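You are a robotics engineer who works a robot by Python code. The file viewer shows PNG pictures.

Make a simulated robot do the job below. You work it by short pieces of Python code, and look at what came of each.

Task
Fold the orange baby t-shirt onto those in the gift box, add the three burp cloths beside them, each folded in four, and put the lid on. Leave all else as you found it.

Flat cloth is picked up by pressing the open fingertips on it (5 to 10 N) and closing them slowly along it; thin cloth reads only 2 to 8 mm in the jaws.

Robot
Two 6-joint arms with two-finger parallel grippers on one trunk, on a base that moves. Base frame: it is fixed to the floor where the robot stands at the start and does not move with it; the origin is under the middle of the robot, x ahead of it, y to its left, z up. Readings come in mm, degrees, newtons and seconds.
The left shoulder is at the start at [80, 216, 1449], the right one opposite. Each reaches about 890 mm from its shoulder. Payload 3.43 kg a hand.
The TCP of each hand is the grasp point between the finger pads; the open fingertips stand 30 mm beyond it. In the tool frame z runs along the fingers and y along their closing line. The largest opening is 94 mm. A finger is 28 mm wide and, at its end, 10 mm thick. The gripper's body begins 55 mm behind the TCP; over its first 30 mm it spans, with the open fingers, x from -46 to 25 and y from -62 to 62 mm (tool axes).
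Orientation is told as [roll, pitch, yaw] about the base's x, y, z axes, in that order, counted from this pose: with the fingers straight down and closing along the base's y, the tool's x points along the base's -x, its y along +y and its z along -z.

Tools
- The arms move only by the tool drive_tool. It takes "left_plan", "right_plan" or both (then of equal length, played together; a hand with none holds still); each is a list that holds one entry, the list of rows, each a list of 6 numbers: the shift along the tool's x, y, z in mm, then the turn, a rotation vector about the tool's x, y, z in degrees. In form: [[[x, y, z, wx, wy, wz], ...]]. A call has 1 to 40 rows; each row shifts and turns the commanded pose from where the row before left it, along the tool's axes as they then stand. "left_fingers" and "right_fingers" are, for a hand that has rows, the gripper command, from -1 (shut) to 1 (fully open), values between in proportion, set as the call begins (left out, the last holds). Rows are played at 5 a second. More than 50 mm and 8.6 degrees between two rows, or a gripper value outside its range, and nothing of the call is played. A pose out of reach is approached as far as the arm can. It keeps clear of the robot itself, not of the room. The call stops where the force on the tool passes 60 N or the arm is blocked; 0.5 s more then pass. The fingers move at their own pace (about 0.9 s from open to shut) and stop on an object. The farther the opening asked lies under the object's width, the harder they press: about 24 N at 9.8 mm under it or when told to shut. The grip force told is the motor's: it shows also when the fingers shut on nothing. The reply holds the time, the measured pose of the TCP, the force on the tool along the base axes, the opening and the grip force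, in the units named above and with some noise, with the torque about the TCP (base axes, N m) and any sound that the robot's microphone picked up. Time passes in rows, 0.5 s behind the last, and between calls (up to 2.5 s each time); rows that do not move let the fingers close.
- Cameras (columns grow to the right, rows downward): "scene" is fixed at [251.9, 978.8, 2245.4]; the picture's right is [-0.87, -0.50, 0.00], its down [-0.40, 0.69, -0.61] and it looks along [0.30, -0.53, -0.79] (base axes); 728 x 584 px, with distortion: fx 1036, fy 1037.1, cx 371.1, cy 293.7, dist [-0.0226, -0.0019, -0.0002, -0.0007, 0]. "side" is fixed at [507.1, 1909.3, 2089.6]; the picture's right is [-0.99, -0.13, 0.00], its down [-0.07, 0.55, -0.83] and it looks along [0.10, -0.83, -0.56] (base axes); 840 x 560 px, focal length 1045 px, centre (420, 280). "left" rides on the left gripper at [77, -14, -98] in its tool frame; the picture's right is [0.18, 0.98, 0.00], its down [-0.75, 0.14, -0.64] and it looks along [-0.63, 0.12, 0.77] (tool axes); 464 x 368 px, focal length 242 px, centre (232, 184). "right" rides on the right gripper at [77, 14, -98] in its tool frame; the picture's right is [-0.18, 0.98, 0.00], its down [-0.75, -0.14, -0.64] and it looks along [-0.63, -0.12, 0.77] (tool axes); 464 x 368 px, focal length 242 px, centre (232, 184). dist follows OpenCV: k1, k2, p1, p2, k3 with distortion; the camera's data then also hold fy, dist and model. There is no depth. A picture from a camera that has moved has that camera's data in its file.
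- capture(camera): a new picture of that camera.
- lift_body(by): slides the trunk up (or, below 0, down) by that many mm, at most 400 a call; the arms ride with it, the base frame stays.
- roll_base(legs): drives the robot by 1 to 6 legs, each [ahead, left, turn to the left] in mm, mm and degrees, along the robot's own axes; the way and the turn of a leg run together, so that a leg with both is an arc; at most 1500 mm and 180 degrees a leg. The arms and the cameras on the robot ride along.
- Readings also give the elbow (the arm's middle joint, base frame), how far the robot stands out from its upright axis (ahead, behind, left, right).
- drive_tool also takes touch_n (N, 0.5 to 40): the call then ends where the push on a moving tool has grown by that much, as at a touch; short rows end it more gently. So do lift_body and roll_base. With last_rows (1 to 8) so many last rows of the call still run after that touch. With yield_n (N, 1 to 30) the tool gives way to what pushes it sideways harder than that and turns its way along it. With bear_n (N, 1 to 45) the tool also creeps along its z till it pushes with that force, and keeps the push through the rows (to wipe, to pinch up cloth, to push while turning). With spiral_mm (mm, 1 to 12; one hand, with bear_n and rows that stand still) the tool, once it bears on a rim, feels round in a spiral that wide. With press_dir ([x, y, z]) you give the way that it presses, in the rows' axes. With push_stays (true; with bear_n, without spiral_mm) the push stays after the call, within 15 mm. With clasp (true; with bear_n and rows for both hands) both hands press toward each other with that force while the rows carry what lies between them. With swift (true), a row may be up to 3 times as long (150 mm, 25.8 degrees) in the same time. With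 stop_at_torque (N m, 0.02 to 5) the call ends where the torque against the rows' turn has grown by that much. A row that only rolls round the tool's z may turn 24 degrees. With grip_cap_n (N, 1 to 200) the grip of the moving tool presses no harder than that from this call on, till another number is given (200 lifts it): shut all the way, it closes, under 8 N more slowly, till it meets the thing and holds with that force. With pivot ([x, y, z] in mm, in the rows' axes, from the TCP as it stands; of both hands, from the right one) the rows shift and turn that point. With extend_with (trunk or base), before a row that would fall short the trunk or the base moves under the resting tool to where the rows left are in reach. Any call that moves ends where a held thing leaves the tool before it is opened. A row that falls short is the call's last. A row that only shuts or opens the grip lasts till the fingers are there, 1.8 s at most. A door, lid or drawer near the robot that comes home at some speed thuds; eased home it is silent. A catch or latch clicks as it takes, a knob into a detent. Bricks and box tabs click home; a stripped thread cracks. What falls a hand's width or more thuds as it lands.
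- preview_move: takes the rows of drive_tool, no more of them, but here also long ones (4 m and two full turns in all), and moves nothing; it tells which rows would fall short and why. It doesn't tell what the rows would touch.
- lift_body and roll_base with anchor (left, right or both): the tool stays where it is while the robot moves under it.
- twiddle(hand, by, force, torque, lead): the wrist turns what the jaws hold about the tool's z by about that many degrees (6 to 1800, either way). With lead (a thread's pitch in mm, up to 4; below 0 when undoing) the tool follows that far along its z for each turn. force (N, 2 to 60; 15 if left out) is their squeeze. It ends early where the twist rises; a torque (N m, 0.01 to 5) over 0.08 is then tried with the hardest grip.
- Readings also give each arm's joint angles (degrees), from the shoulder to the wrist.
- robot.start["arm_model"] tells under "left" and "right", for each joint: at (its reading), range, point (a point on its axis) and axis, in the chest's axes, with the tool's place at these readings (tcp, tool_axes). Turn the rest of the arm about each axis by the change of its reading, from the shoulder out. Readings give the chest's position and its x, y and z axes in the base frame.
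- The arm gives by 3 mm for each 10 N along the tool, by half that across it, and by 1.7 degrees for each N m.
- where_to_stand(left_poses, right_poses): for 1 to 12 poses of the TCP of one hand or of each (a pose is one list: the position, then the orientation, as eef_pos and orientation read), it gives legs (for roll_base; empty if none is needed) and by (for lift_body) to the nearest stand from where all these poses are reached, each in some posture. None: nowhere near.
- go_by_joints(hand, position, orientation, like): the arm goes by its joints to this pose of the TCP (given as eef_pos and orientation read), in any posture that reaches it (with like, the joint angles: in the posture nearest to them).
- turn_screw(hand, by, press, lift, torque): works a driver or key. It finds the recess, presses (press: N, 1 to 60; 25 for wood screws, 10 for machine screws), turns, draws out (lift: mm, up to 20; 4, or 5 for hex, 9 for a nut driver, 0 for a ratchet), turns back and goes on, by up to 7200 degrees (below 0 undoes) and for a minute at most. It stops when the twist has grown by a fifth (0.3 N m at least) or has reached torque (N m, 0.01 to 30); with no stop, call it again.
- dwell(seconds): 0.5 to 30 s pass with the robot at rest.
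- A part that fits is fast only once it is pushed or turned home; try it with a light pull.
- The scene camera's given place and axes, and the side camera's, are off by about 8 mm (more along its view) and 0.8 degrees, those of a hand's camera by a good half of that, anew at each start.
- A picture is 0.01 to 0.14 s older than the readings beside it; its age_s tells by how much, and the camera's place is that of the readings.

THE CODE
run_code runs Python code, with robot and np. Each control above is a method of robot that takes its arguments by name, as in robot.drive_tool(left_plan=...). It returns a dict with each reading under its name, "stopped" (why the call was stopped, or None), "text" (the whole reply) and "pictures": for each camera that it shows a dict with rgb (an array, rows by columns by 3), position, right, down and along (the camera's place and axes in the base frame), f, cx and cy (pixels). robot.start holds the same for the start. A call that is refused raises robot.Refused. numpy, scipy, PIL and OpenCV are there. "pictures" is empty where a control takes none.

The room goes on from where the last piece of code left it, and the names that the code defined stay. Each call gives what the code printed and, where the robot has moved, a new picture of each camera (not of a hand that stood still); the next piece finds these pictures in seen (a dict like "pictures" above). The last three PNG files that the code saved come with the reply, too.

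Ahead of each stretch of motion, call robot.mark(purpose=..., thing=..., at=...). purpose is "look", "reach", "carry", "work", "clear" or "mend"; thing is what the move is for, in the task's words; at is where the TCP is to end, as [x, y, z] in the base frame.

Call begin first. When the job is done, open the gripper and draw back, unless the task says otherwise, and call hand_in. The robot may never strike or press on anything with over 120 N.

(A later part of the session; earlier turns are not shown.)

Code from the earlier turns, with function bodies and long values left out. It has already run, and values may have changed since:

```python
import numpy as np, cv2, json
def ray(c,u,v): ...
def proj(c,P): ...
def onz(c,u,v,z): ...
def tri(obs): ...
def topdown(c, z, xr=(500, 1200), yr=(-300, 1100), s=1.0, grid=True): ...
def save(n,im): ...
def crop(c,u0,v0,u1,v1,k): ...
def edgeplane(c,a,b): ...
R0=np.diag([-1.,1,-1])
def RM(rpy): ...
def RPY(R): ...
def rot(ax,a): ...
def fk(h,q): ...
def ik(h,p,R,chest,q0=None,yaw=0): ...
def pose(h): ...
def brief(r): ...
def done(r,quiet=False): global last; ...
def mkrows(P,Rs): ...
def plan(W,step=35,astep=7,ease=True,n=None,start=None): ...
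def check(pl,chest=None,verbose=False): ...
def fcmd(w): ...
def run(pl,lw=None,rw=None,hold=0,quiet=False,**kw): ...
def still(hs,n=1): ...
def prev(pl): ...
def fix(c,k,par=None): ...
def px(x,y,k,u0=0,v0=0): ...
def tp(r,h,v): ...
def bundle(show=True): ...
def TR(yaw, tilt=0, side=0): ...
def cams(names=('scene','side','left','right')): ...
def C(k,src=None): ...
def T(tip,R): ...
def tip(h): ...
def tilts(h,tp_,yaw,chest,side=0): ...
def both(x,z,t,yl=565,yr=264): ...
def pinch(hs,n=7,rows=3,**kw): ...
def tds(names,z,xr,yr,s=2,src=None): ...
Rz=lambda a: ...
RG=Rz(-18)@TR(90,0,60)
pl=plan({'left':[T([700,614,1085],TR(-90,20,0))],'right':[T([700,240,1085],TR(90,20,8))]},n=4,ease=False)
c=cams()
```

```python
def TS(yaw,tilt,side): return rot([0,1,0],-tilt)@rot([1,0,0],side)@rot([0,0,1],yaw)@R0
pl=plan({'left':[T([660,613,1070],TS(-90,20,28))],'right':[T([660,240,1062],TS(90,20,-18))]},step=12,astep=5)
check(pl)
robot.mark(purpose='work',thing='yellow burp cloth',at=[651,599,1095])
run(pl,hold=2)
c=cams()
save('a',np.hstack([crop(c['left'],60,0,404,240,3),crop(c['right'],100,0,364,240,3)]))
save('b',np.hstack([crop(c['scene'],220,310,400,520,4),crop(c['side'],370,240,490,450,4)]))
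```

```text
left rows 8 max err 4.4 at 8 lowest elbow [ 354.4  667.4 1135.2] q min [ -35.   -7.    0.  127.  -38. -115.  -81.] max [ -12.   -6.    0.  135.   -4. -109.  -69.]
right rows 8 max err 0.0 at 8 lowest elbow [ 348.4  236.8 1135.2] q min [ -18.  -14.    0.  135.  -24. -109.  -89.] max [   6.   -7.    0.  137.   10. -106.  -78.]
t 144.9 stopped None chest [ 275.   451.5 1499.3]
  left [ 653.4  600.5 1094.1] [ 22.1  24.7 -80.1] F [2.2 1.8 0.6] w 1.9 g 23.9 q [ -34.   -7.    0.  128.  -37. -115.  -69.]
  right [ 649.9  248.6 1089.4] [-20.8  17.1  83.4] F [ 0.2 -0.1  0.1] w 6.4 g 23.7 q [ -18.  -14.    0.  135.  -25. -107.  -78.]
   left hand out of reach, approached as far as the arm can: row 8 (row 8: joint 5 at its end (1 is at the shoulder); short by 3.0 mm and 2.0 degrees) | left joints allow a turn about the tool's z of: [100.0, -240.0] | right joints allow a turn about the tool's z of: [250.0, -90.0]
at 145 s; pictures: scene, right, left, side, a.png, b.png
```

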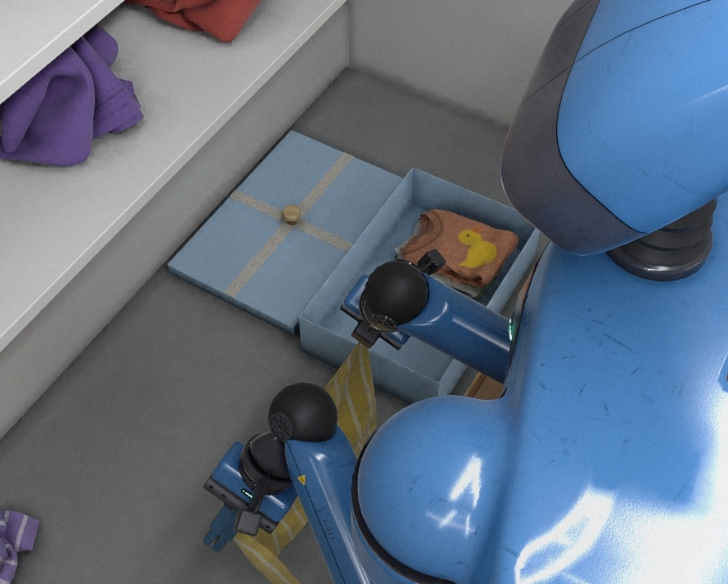

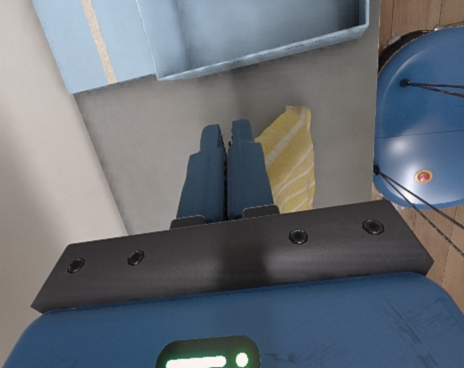

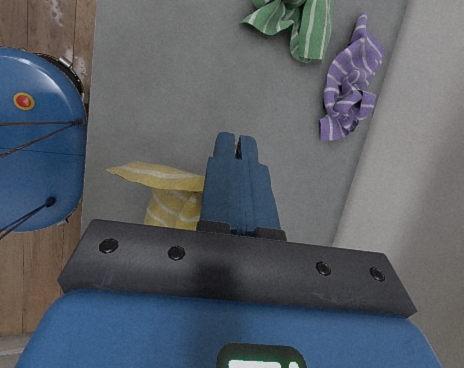

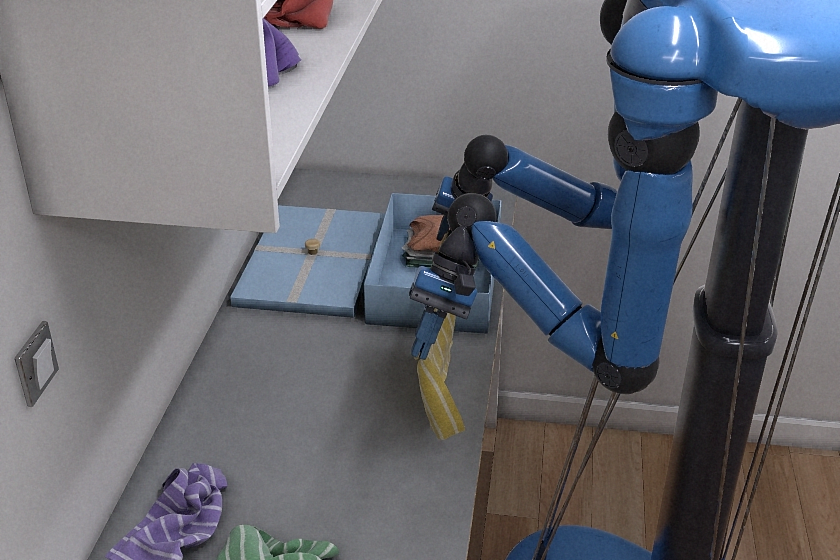

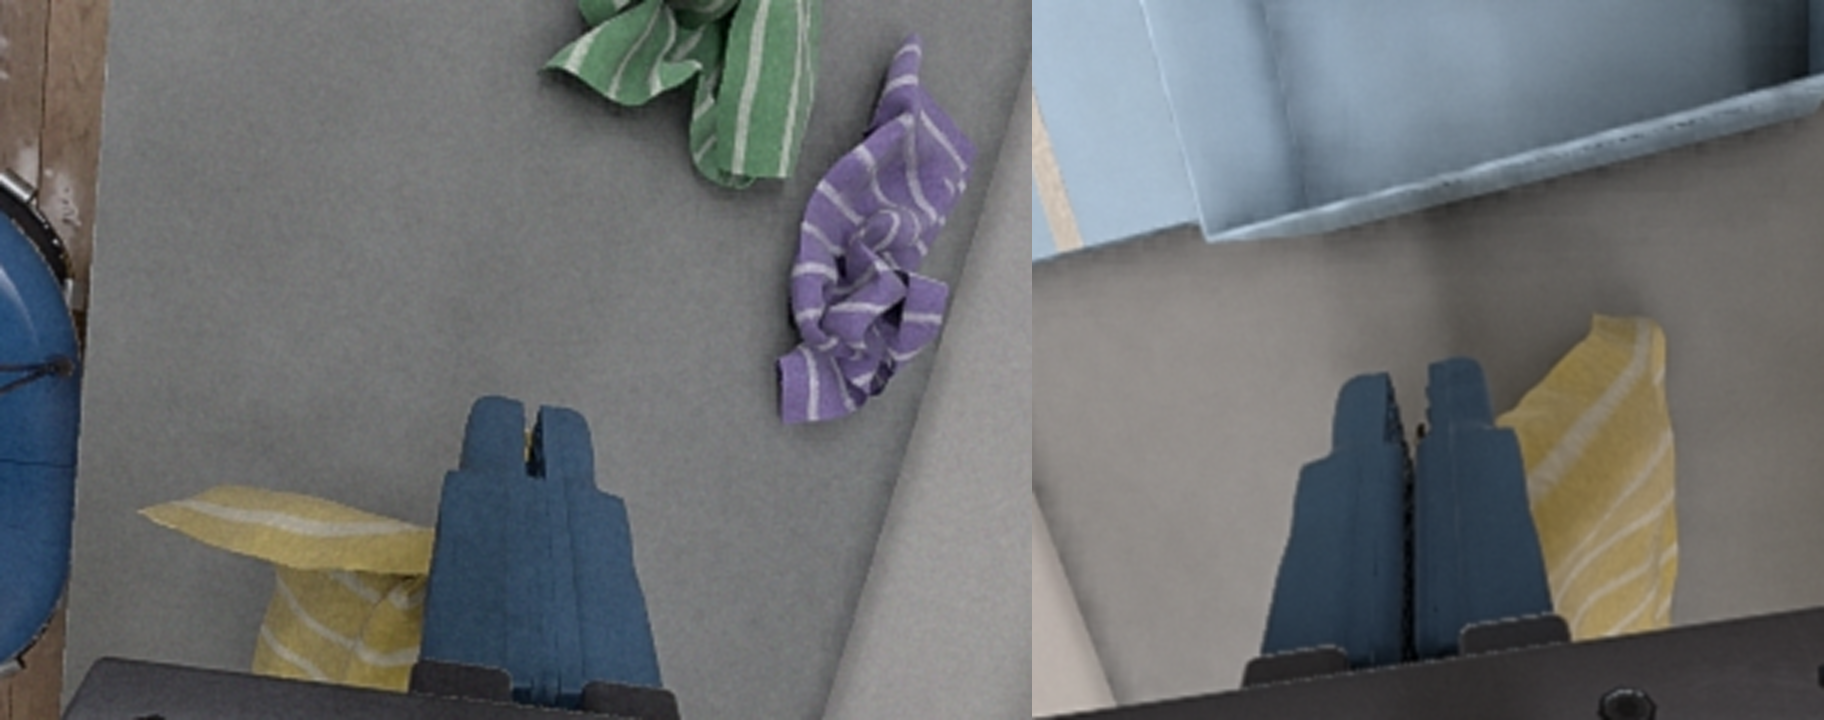

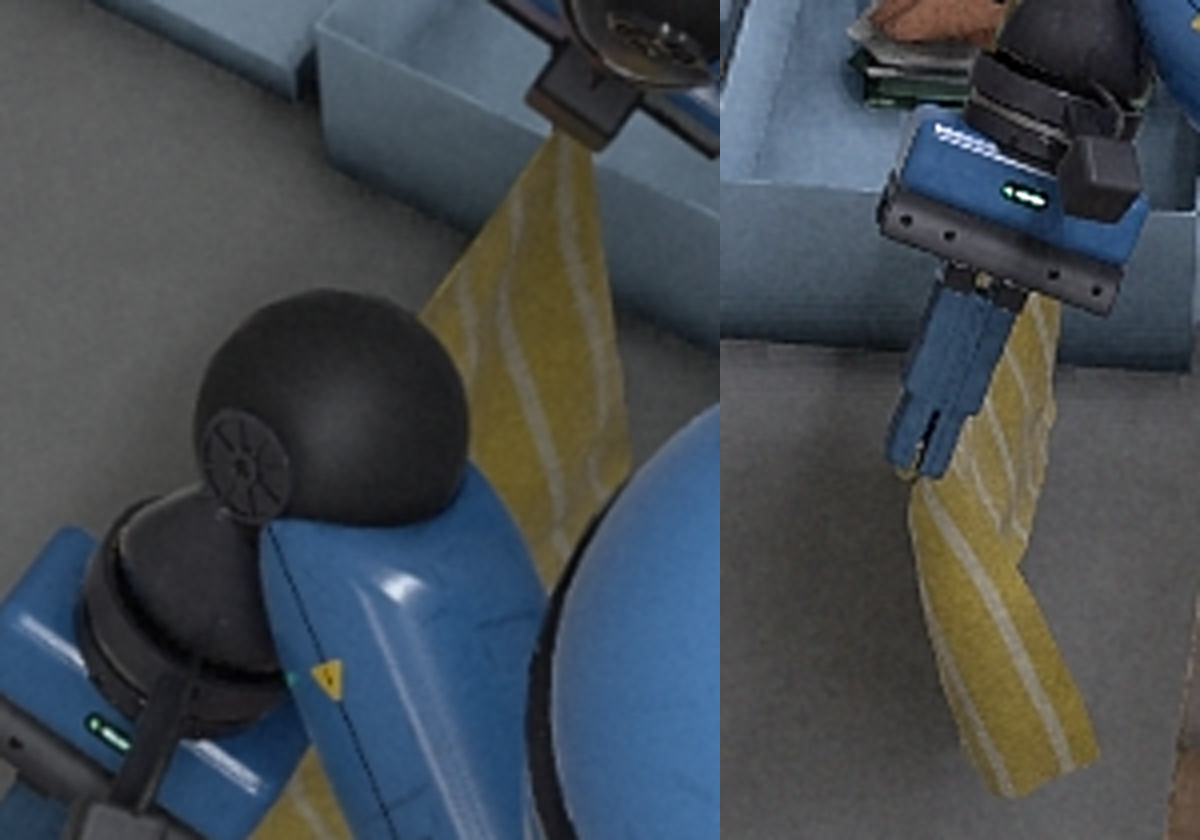

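```python
u=np.array([0,-.707,-.707]); p,R=pose('left')
anchor_l=np.array([-11,0,26.])   # where the cloth leaves the left pads, tool frame
A0=p+R@anchor_l; print(A0)
Rn=rot(u,60)@TS(-90,20,26)
A1=A0+[8,2,0]
pl=plan({'left':[(A1-Rn@anchor_l,Rn)],'right':[T([668,240,1062],TS(90,20,-14))]},step=12,astep=6)
check(pl); print(Rn[:,2].round(2).tolist())
```

```text
[ 663.   602.3 1067.6]
left rows 12 max err 1.2 at 0 lowest elbow [ 347.9  671.5 1135.3] q min [ -37.  -40.    0.  128.  -43. -115.  -75.] max [-20.  -7.   0. 134. -37. -23. -67.]
right rows 12 max err 0.0 at 12 lowest elbow [ 311.   224.5 1138.1] q min [ -18.  -14.    0.  135.  -25. -107.  -81.] max [ -14.  -13.    0.  135.  -19. -105.  -78.]
[0.94, -0.07, -0.34]
at 145 s; pictures: none, as the robot has not moved
```

```python
robot.mark(purpose='work',thing='yellow burp cloth',at=[float(v) for v in pl['left'][1][-1]])
run(pl,hold=2)
c=cams()
save('a',np.hstack([crop(c['left'],0,0,344,240,3),crop(c['right'],100,0,364,240,3)]))
save('b',np.hstack([crop(c['scene'],200,374,400,584,4),crop(c['side'],370,240,490,450,4)]))
```

```text
t 147.9 stopped None chest [ 275.1  451.6 1499.3]
  left [ 649.2  616.4 1081.2] [  67.9   26.3 -104.6] F [ 3.4 -1.3  0.2] w 1.9 g 24.4 q [-20. -40.   0. 128. -39. -23. -76.]
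  right [ 658.3  248.4 1088.4] [-20.6  13.3  85.3] F [ 0.4 -0.9 -0.4] w 6.4 g 24.0 q [ -15.  -13.    0.  135.  -20. -105.  -81.]
   left joints allow a turn about the tool's z of: [100.0, -250.0] | right joints allow a turn about the tool's z of: [250.0, -90.0]
at 148 s; pictures: scene, right, left, side, a.png, b.png
```

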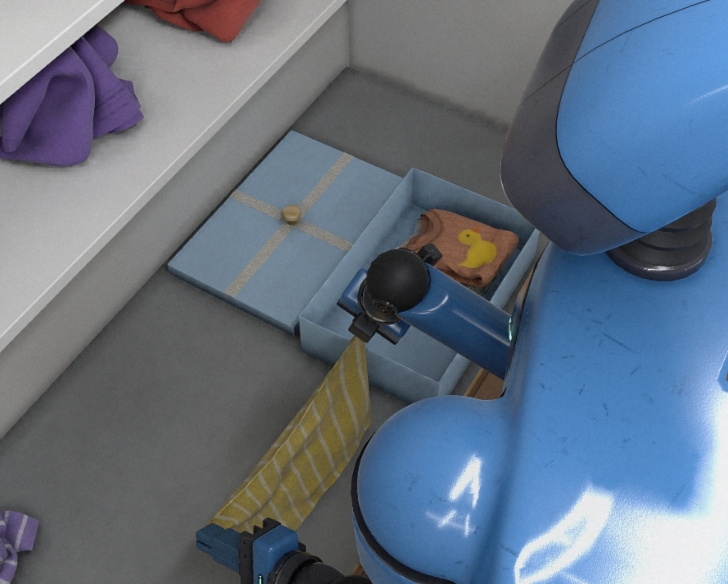

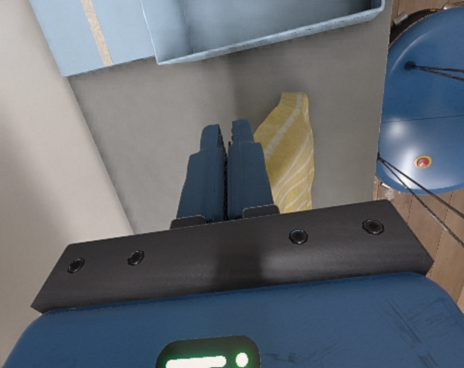

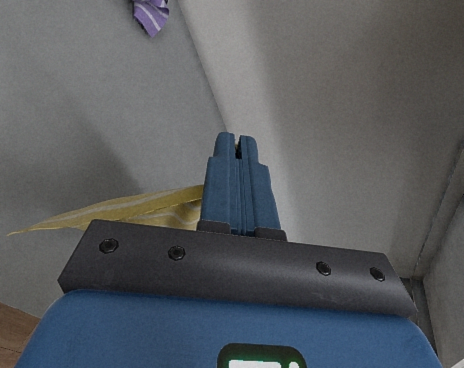

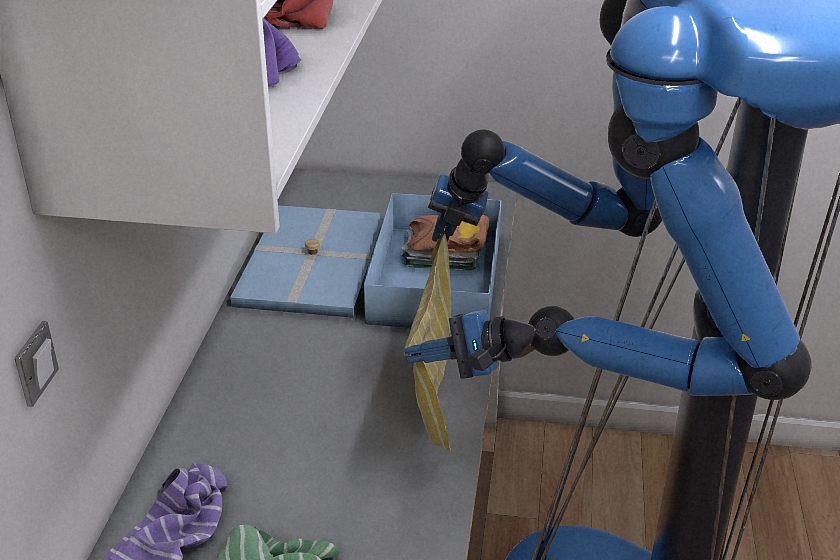

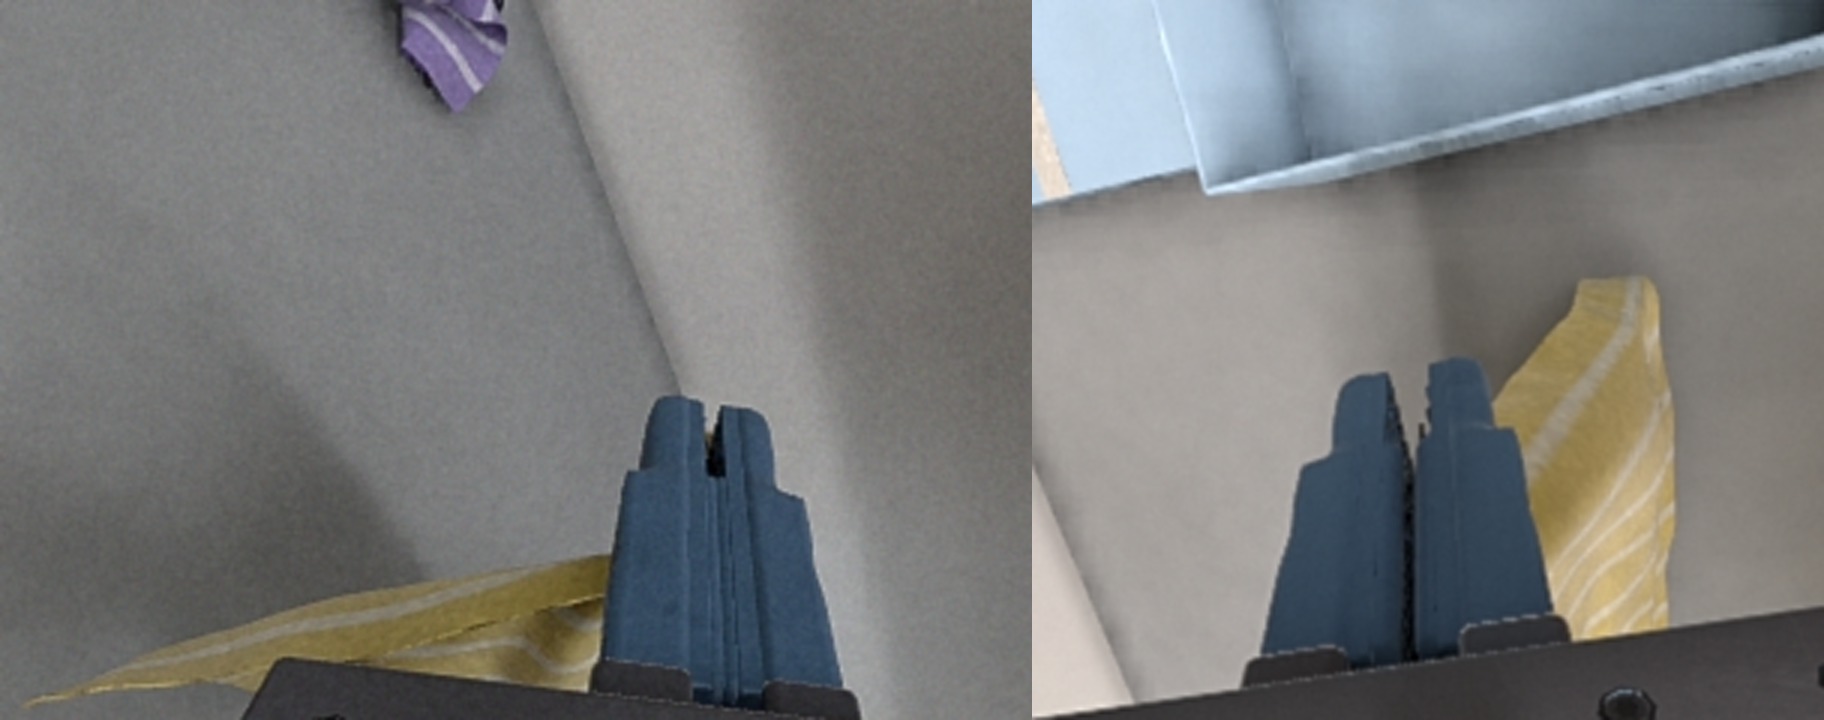

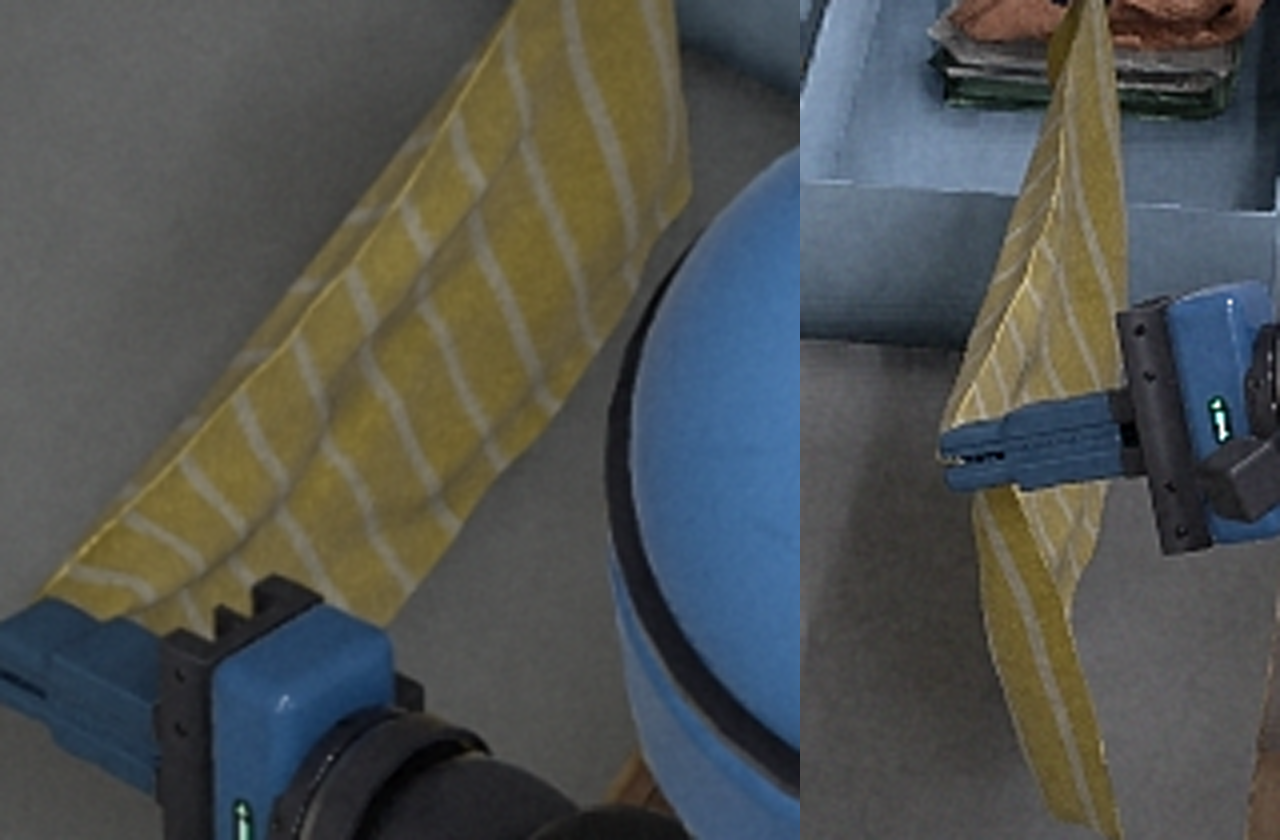

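```python
anchor_r=np.array([-8,0,20.])
def AW(A,R,an): return (np.array(A,float)-R@an,R)
def anc(h,an): p,R=pose(h); return p+R@an
al,ar=anc('left',anchor_l),anc('right',anchor_r); print(al,ar)
RLn=pose('left')[1]; Ry=lambda t: rot([0,1,0],-t)
path=[(760,1067,0,18),(828,1054,0,14),(795,1045,0,13),(757,1024,-4,12),(708,968,-10,10),(668,920,-16,6)]
pl=plan({'left':[AW([x,al[1]+1,z],Ry(t)@RLn,anchor_l) for x,z,t,_ in path],
         'right':[AW([x,ar[1]-1,z+(ar[2]-al[2])],TS(90,t,-12),anchor_r) for x,z,_,t in path]},step=20)
check(pl)
robot.mark(purpose='work',thing='yellow burp cloth',at=[float(v) for v in pl['left'][1][-1]])
run(pl)
c=cams()
save('a',np.hstack([crop(c['left'],0,0,344,240,3),crop(c['right'],100,0,364,240,3)]))
save('td',tds(['scene','side'],802,(580,900),(180,680),1.8,src=c))
```

```text
[ 671.1  605.  1067.6] [ 665.6  251.3 1068.3]
left rows 21 max err 0.0 at 2 lowest elbow [ 296.   675.4 1140. ] q min [ -20.  -40.    0.  108.  -39.  -27. -110.] max [ -8. -15.   0. 128.  -7. -23. -76.]
right rows 21 max err 0.0 at 3 lowest elbow [ 355.7  236.2 1135.2] q min [ -15.  -13.    0.  104.  -19. -106.  -86.] max [ -7.  14.   0. 135. -13. -94. -80.]
t 152.7 stopped None chest [ 274.7  451.5 1499.4]
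  left [651.4 617.3 939.1] [  51.6   21.6 -111.4] F [ 1.5 -1.4  0.8] w 1.9 g 23.9 q [-15. -32.   0. 108. -22. -23. -91.]
  right [664.8 246.5 942.4] [-6.3 11.5 88.6] F [-1.4 -0.1  0. ] w 6.4 g 23.8 q [-10. -10.   0. 108. -13. -94. -80.]
   left joints allow a turn about the tool's z of: [80.0, -260.0] | right joints allow a turn about the tool's z of: [250.0, -90.0]
at 153 s; pictures: scene, right, left, side, a.png, td.png
```

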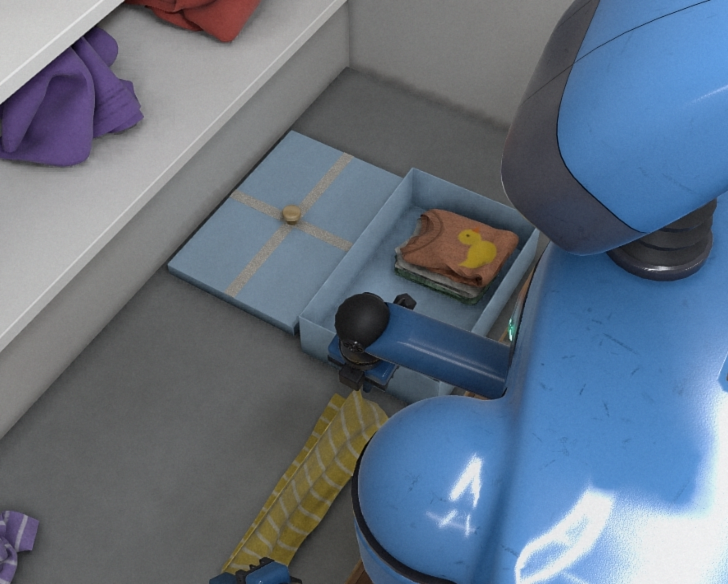

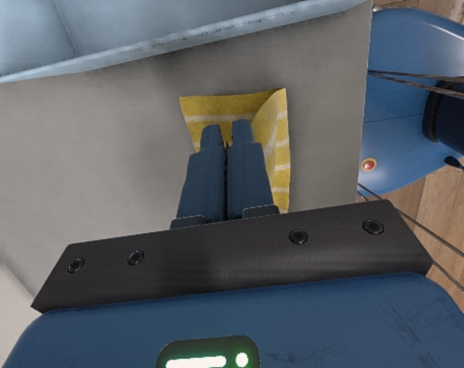

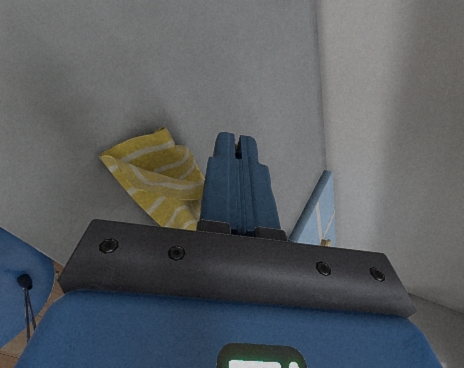

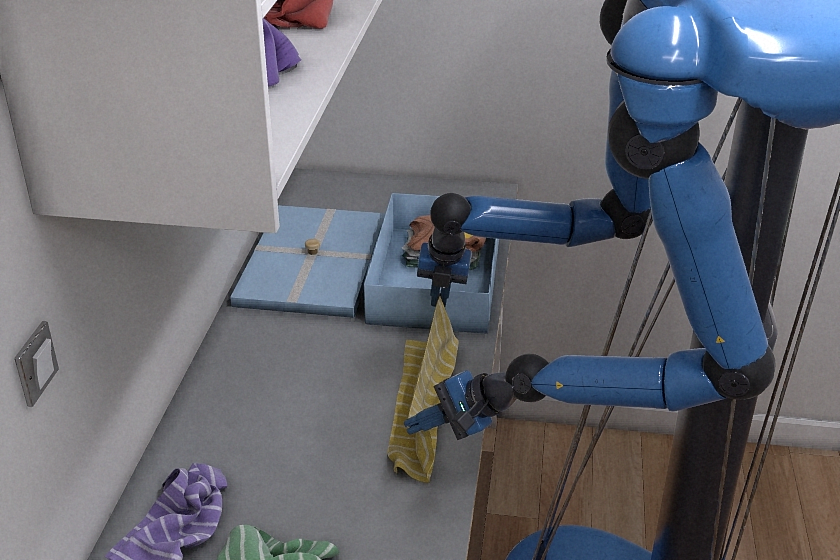

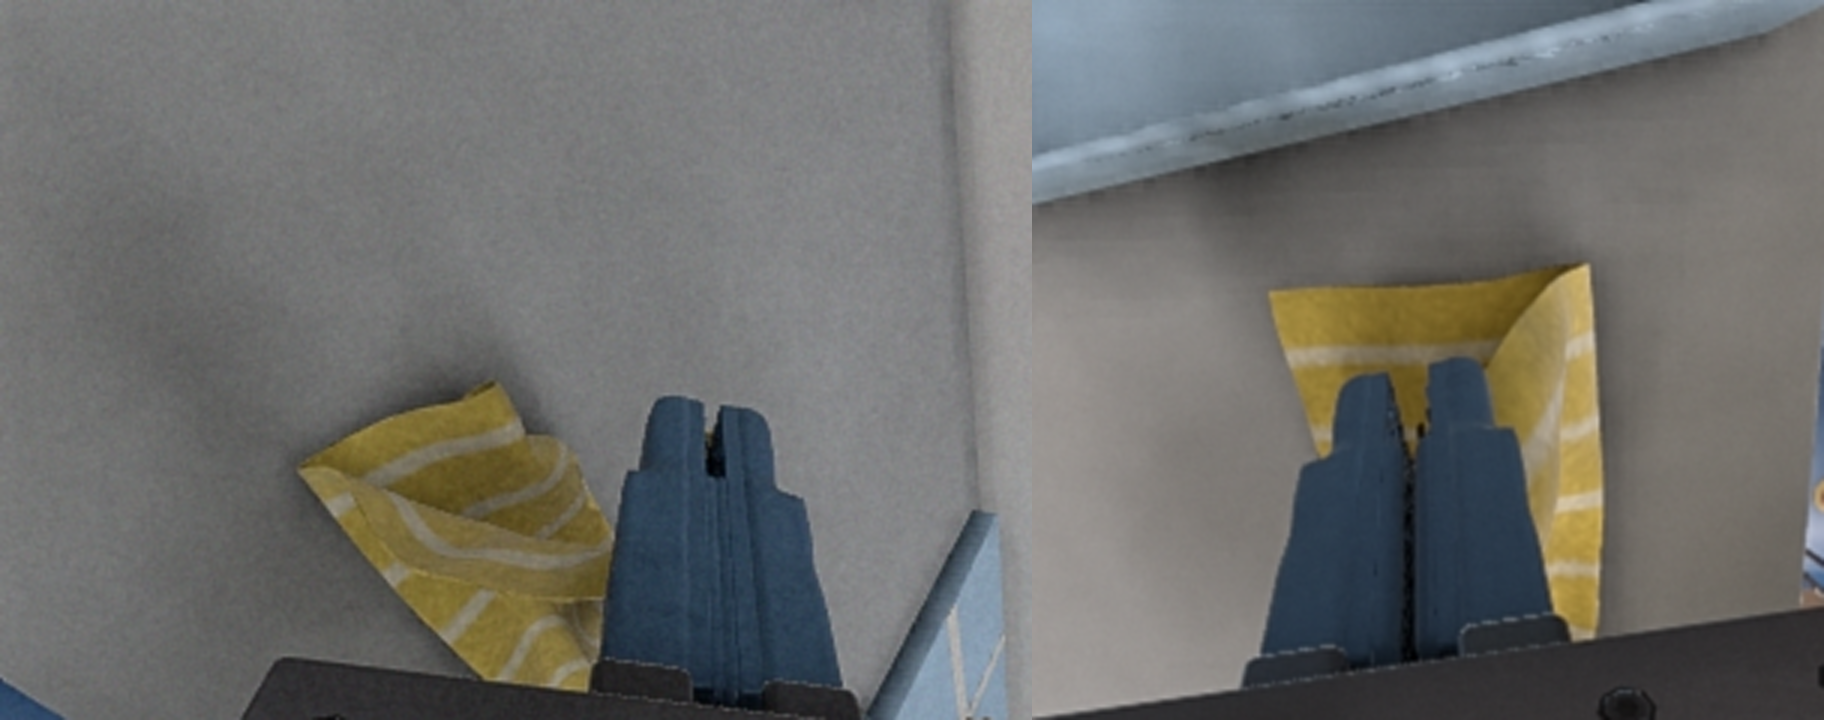

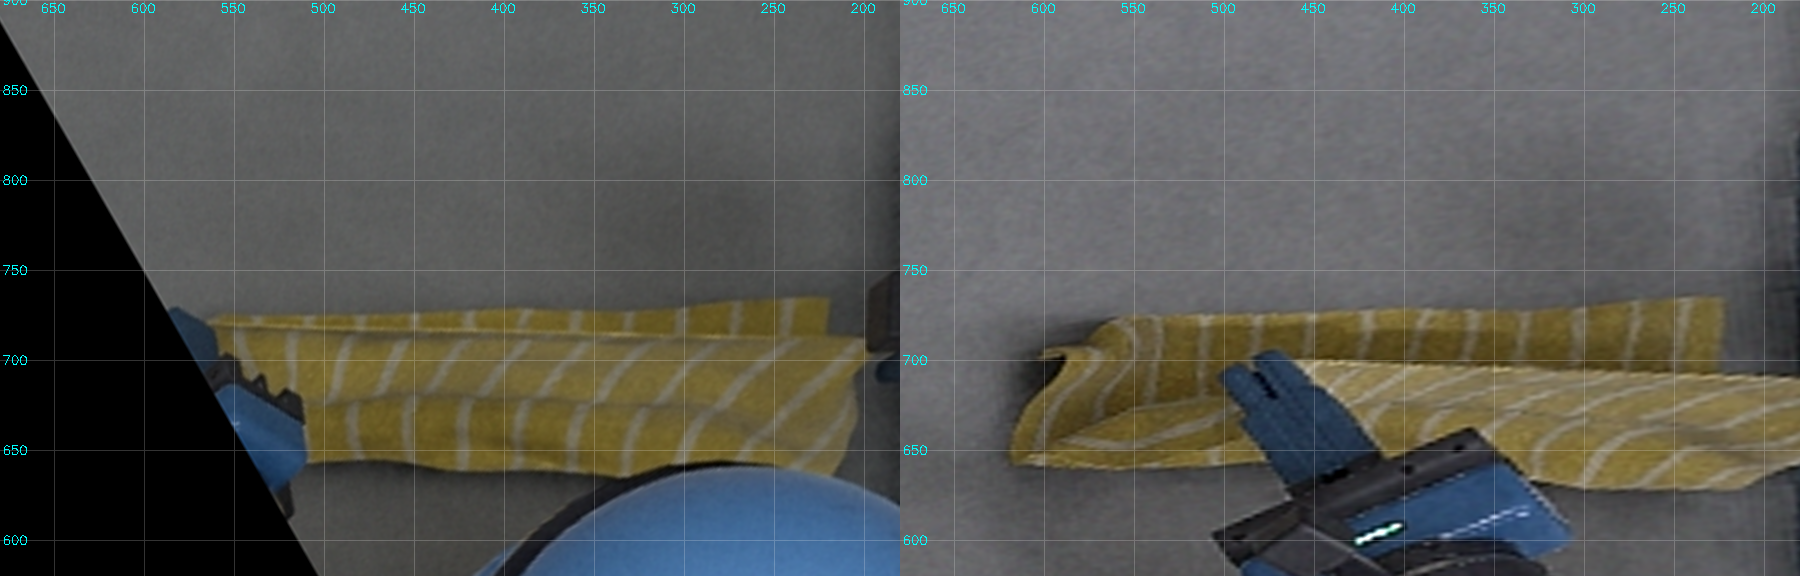

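```python
save('a',np.hstack([crop(c['left'],85,110,215,235,7),crop(c['side'],365,405,465,500,9)[:855].copy() if False else cv2.resize(crop(c['side'],365,400,465,500,9),(875,875))]))
print(onz(C('right',c),180,97,801.5),onz(C('scene',c),334,394,801.5))
for n,a,b in [('tip',(165,127),(393,474)),('fold',(100,155),(429,483)),('kink',(176,145),(394,461))]:
    print(n,*tri([(C('left',c),*a),(C('side',c),*b)]))
```

```text
[735.4 222.4 801.5] [734.9 222.5 801.5]
tip [708.8 600.9 799.1] [3.3, 3.3]
fold [642.3 619.6 800.7] [0.4, 0.4]
kink [708.7 577.7 804.6] [0.4, 0.4]
at 153 s; pictures: a.png
```

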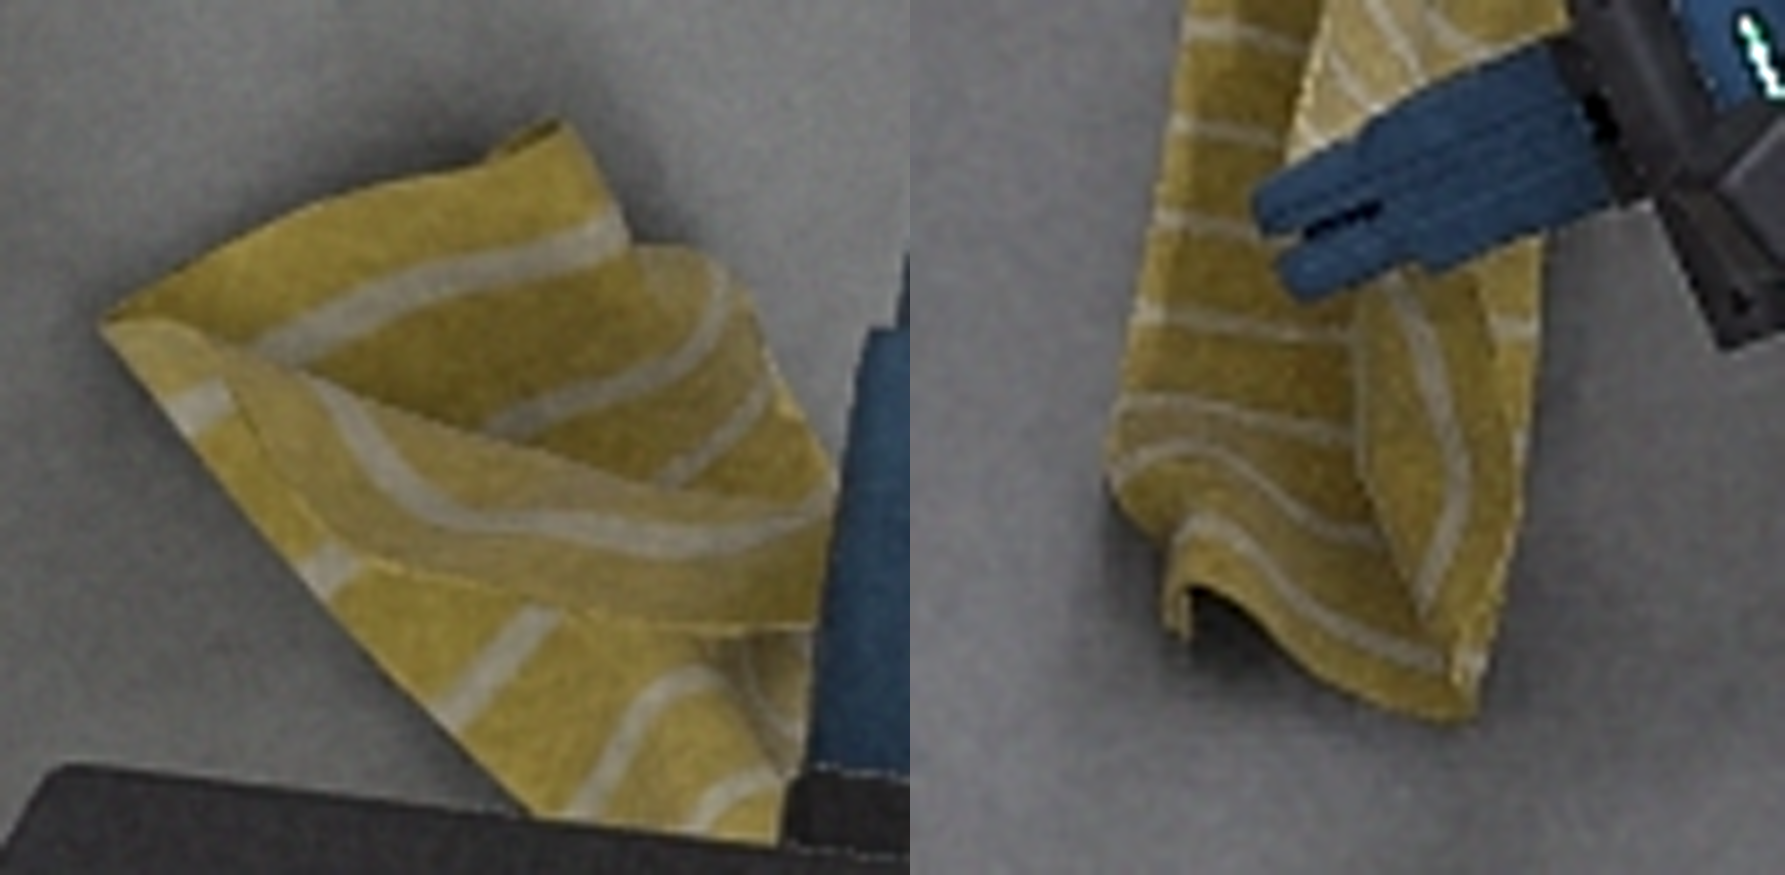

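```python
pl=plan({'left':[AW([612,606,918],Ry(-22)@RLn,anchor_l)],'right':[AW([622,250,919],TS(90,6,-12),anchor_r)]},step=18)
check(pl)
run(pl)
c=cams()
save('a',np.hstack([crop(c['left'],0,0,344,240,3),crop(c['side'],370,380,490,500,6)]))
save('td',tds(['scene','side'],802,(540,860),(180,680),1.8,src=c))
```

```text
left rows 5 max err 0.0 at 1 lowest elbow [ 196.9  709.4 1173.5] q min [-21. -39.   0. 108. -24. -30. -91.] max [-15. -32.   0. 114. -21. -22. -84.]
right rows 5 max err 0.0 at 3 lowest elbow [ 328.7  231.3 1136.3] q min [-12. -17.   0. 108. -13. -94. -80.] max [-10. -10.   0. 113. -13. -93. -78.]
t 156.6 stopped None chest [ 274.6  451.7 1499.3]
  left [596.5 617.7 939.4] [  45.4   18.8 -113.5] F [ 3.4 -0.4 -1.4] w 1.9 g 24.2 q [-21. -39.   0. 114. -23. -29. -85.]
  right [619.7 246.1 940. ] [-5.9 11.8 88.6] F [ 0.4 -0.1  0.8] w 6.4 g 23.5 q [-12. -17.   0. 113. -13. -93. -78.]
   left joints allow a turn about the tool's z of: [90.0, -250.0] | right joints allow a turn about the tool's z of: [250.0, -90.0]
at 157 s; pictures: scene, right, left, side, a.png, td.png
```

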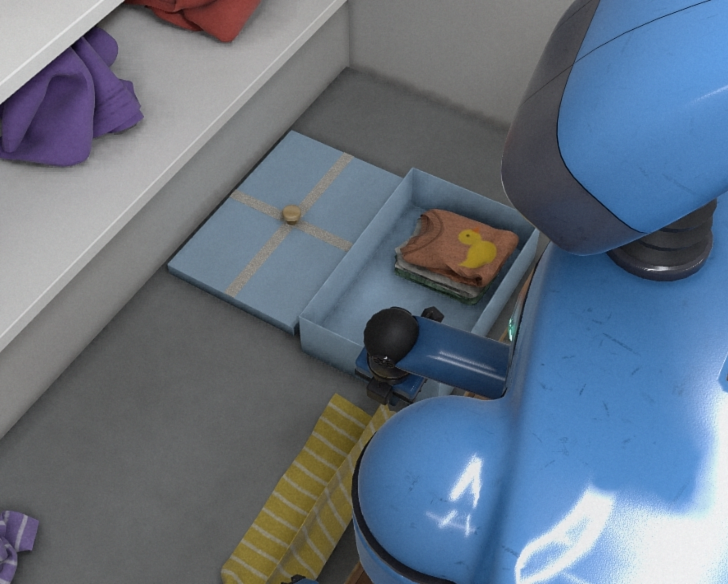

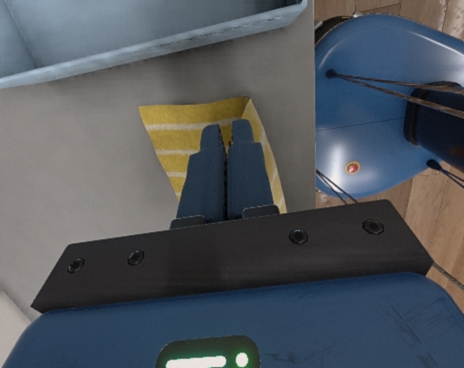

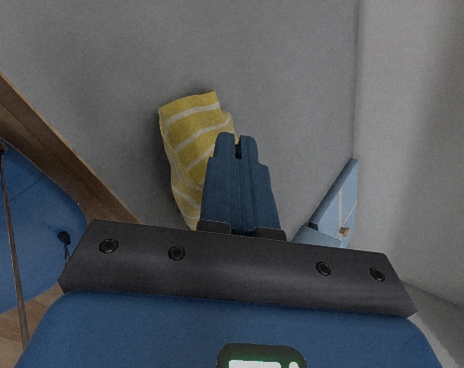

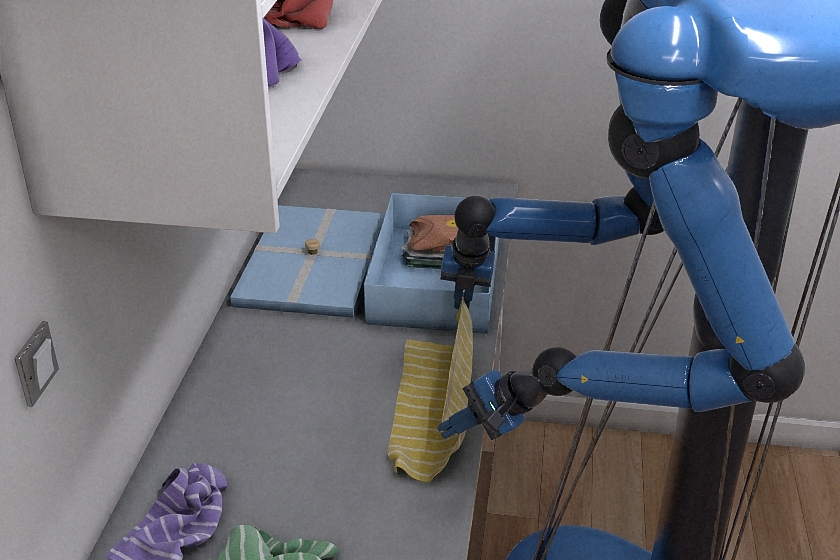

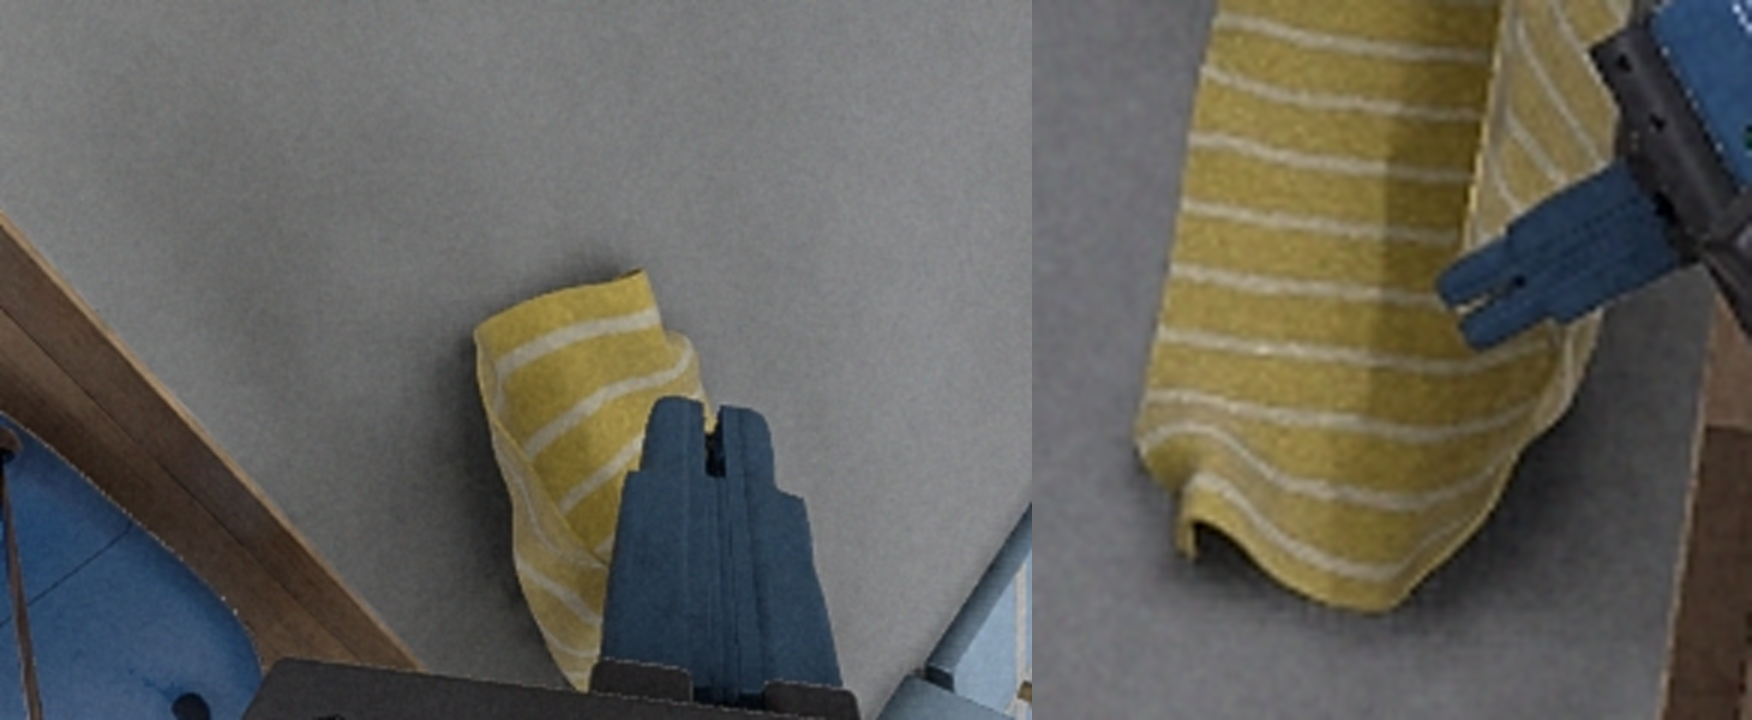

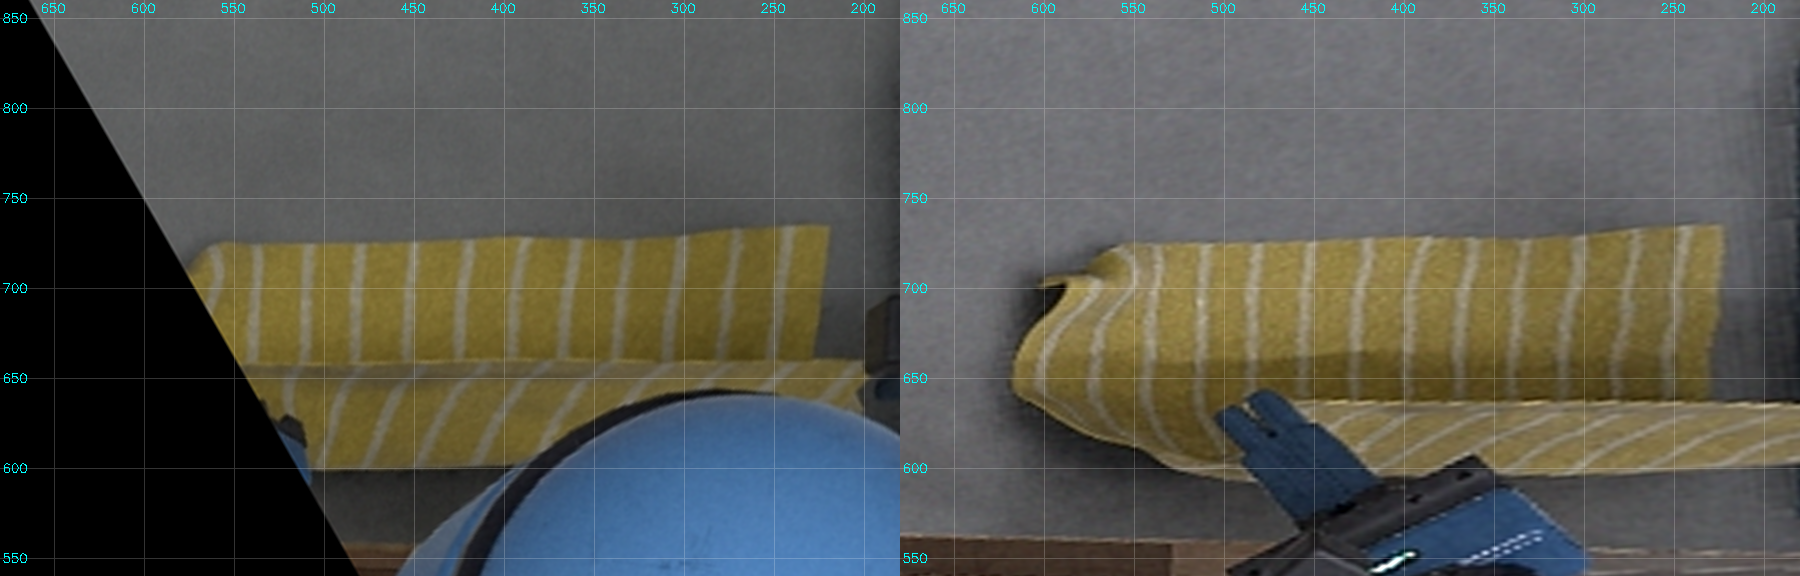

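```python
pl=plan({'left':[AW([660,604,898],Ry(-38)@RLn,anchor_l),AW([698,602,858],Ry(-55)@RLn,anchor_l),AW([714,601,818],Ry(-68)@RLn,anchor_l)],
         'right':[AW([667,248,900],TS(90,2,-10),anchor_r),AW([704,246,862],TS(90,-4,-8),anchor_r),AW([720,245,822],TS(90,-10,-6),anchor_r)]},step=16)
check(pl)
robot.mark(purpose='work',thing='yellow burp cloth',at=[float(v) for v in pl['left'][1][-1]])
run(pl)
c=cams()
save('a',np.hstack([crop(c['left'],60,40,344,240,3),crop(c['right'],100,40,364,240,3)]))
save('td',np.vstack([tds(['scene','side'],804,(560,800),(180,680),1.8,src=c),tds(['left','right'],804,(560,800),(180,680),1.8,src=c)]))
```

```text
left rows 12 max err 0.0 at 2 lowest elbow [ 348.3  668.3 1135.2] q min [ -21.  -39.    0.   78.  -23.  -77. -114.] max [ -7.   2.   0. 114.   4. -29. -85.]
right rows 12 max err 0.0 at 6 lowest elbow [ 351.5  235.8 1135.2] q min [-12. -17.   0.  66. -13. -94. -86.] max [ -3.  11.   0. 113.  -5. -87. -78.]
t 159.6 stopped None chest [ 275.1  451.5 1499.4]
  left [718.1 612.3 844.1] [   4.    -2.5 -119.2] F [ 1.1 -1.5  1.8] w 1.9 g 23.9 q [  -7.    2.    0.   78.    4.  -78. -113.]
  right [724.4 239.2 842.8] [ 9.9  6.  91.5] F [-1.5  1.5  1.2] w 6.4 g 24.1 q [ -3.  10.   0.  67.  -6. -87. -87.]
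   left joints allow a turn about the tool's z of: [50.0, -280.0] | right joints allow a turn about the tool's z of: [250.0, -80.0]
at 160 s; pictures: scene, right, left, side, a.png, td.png
```

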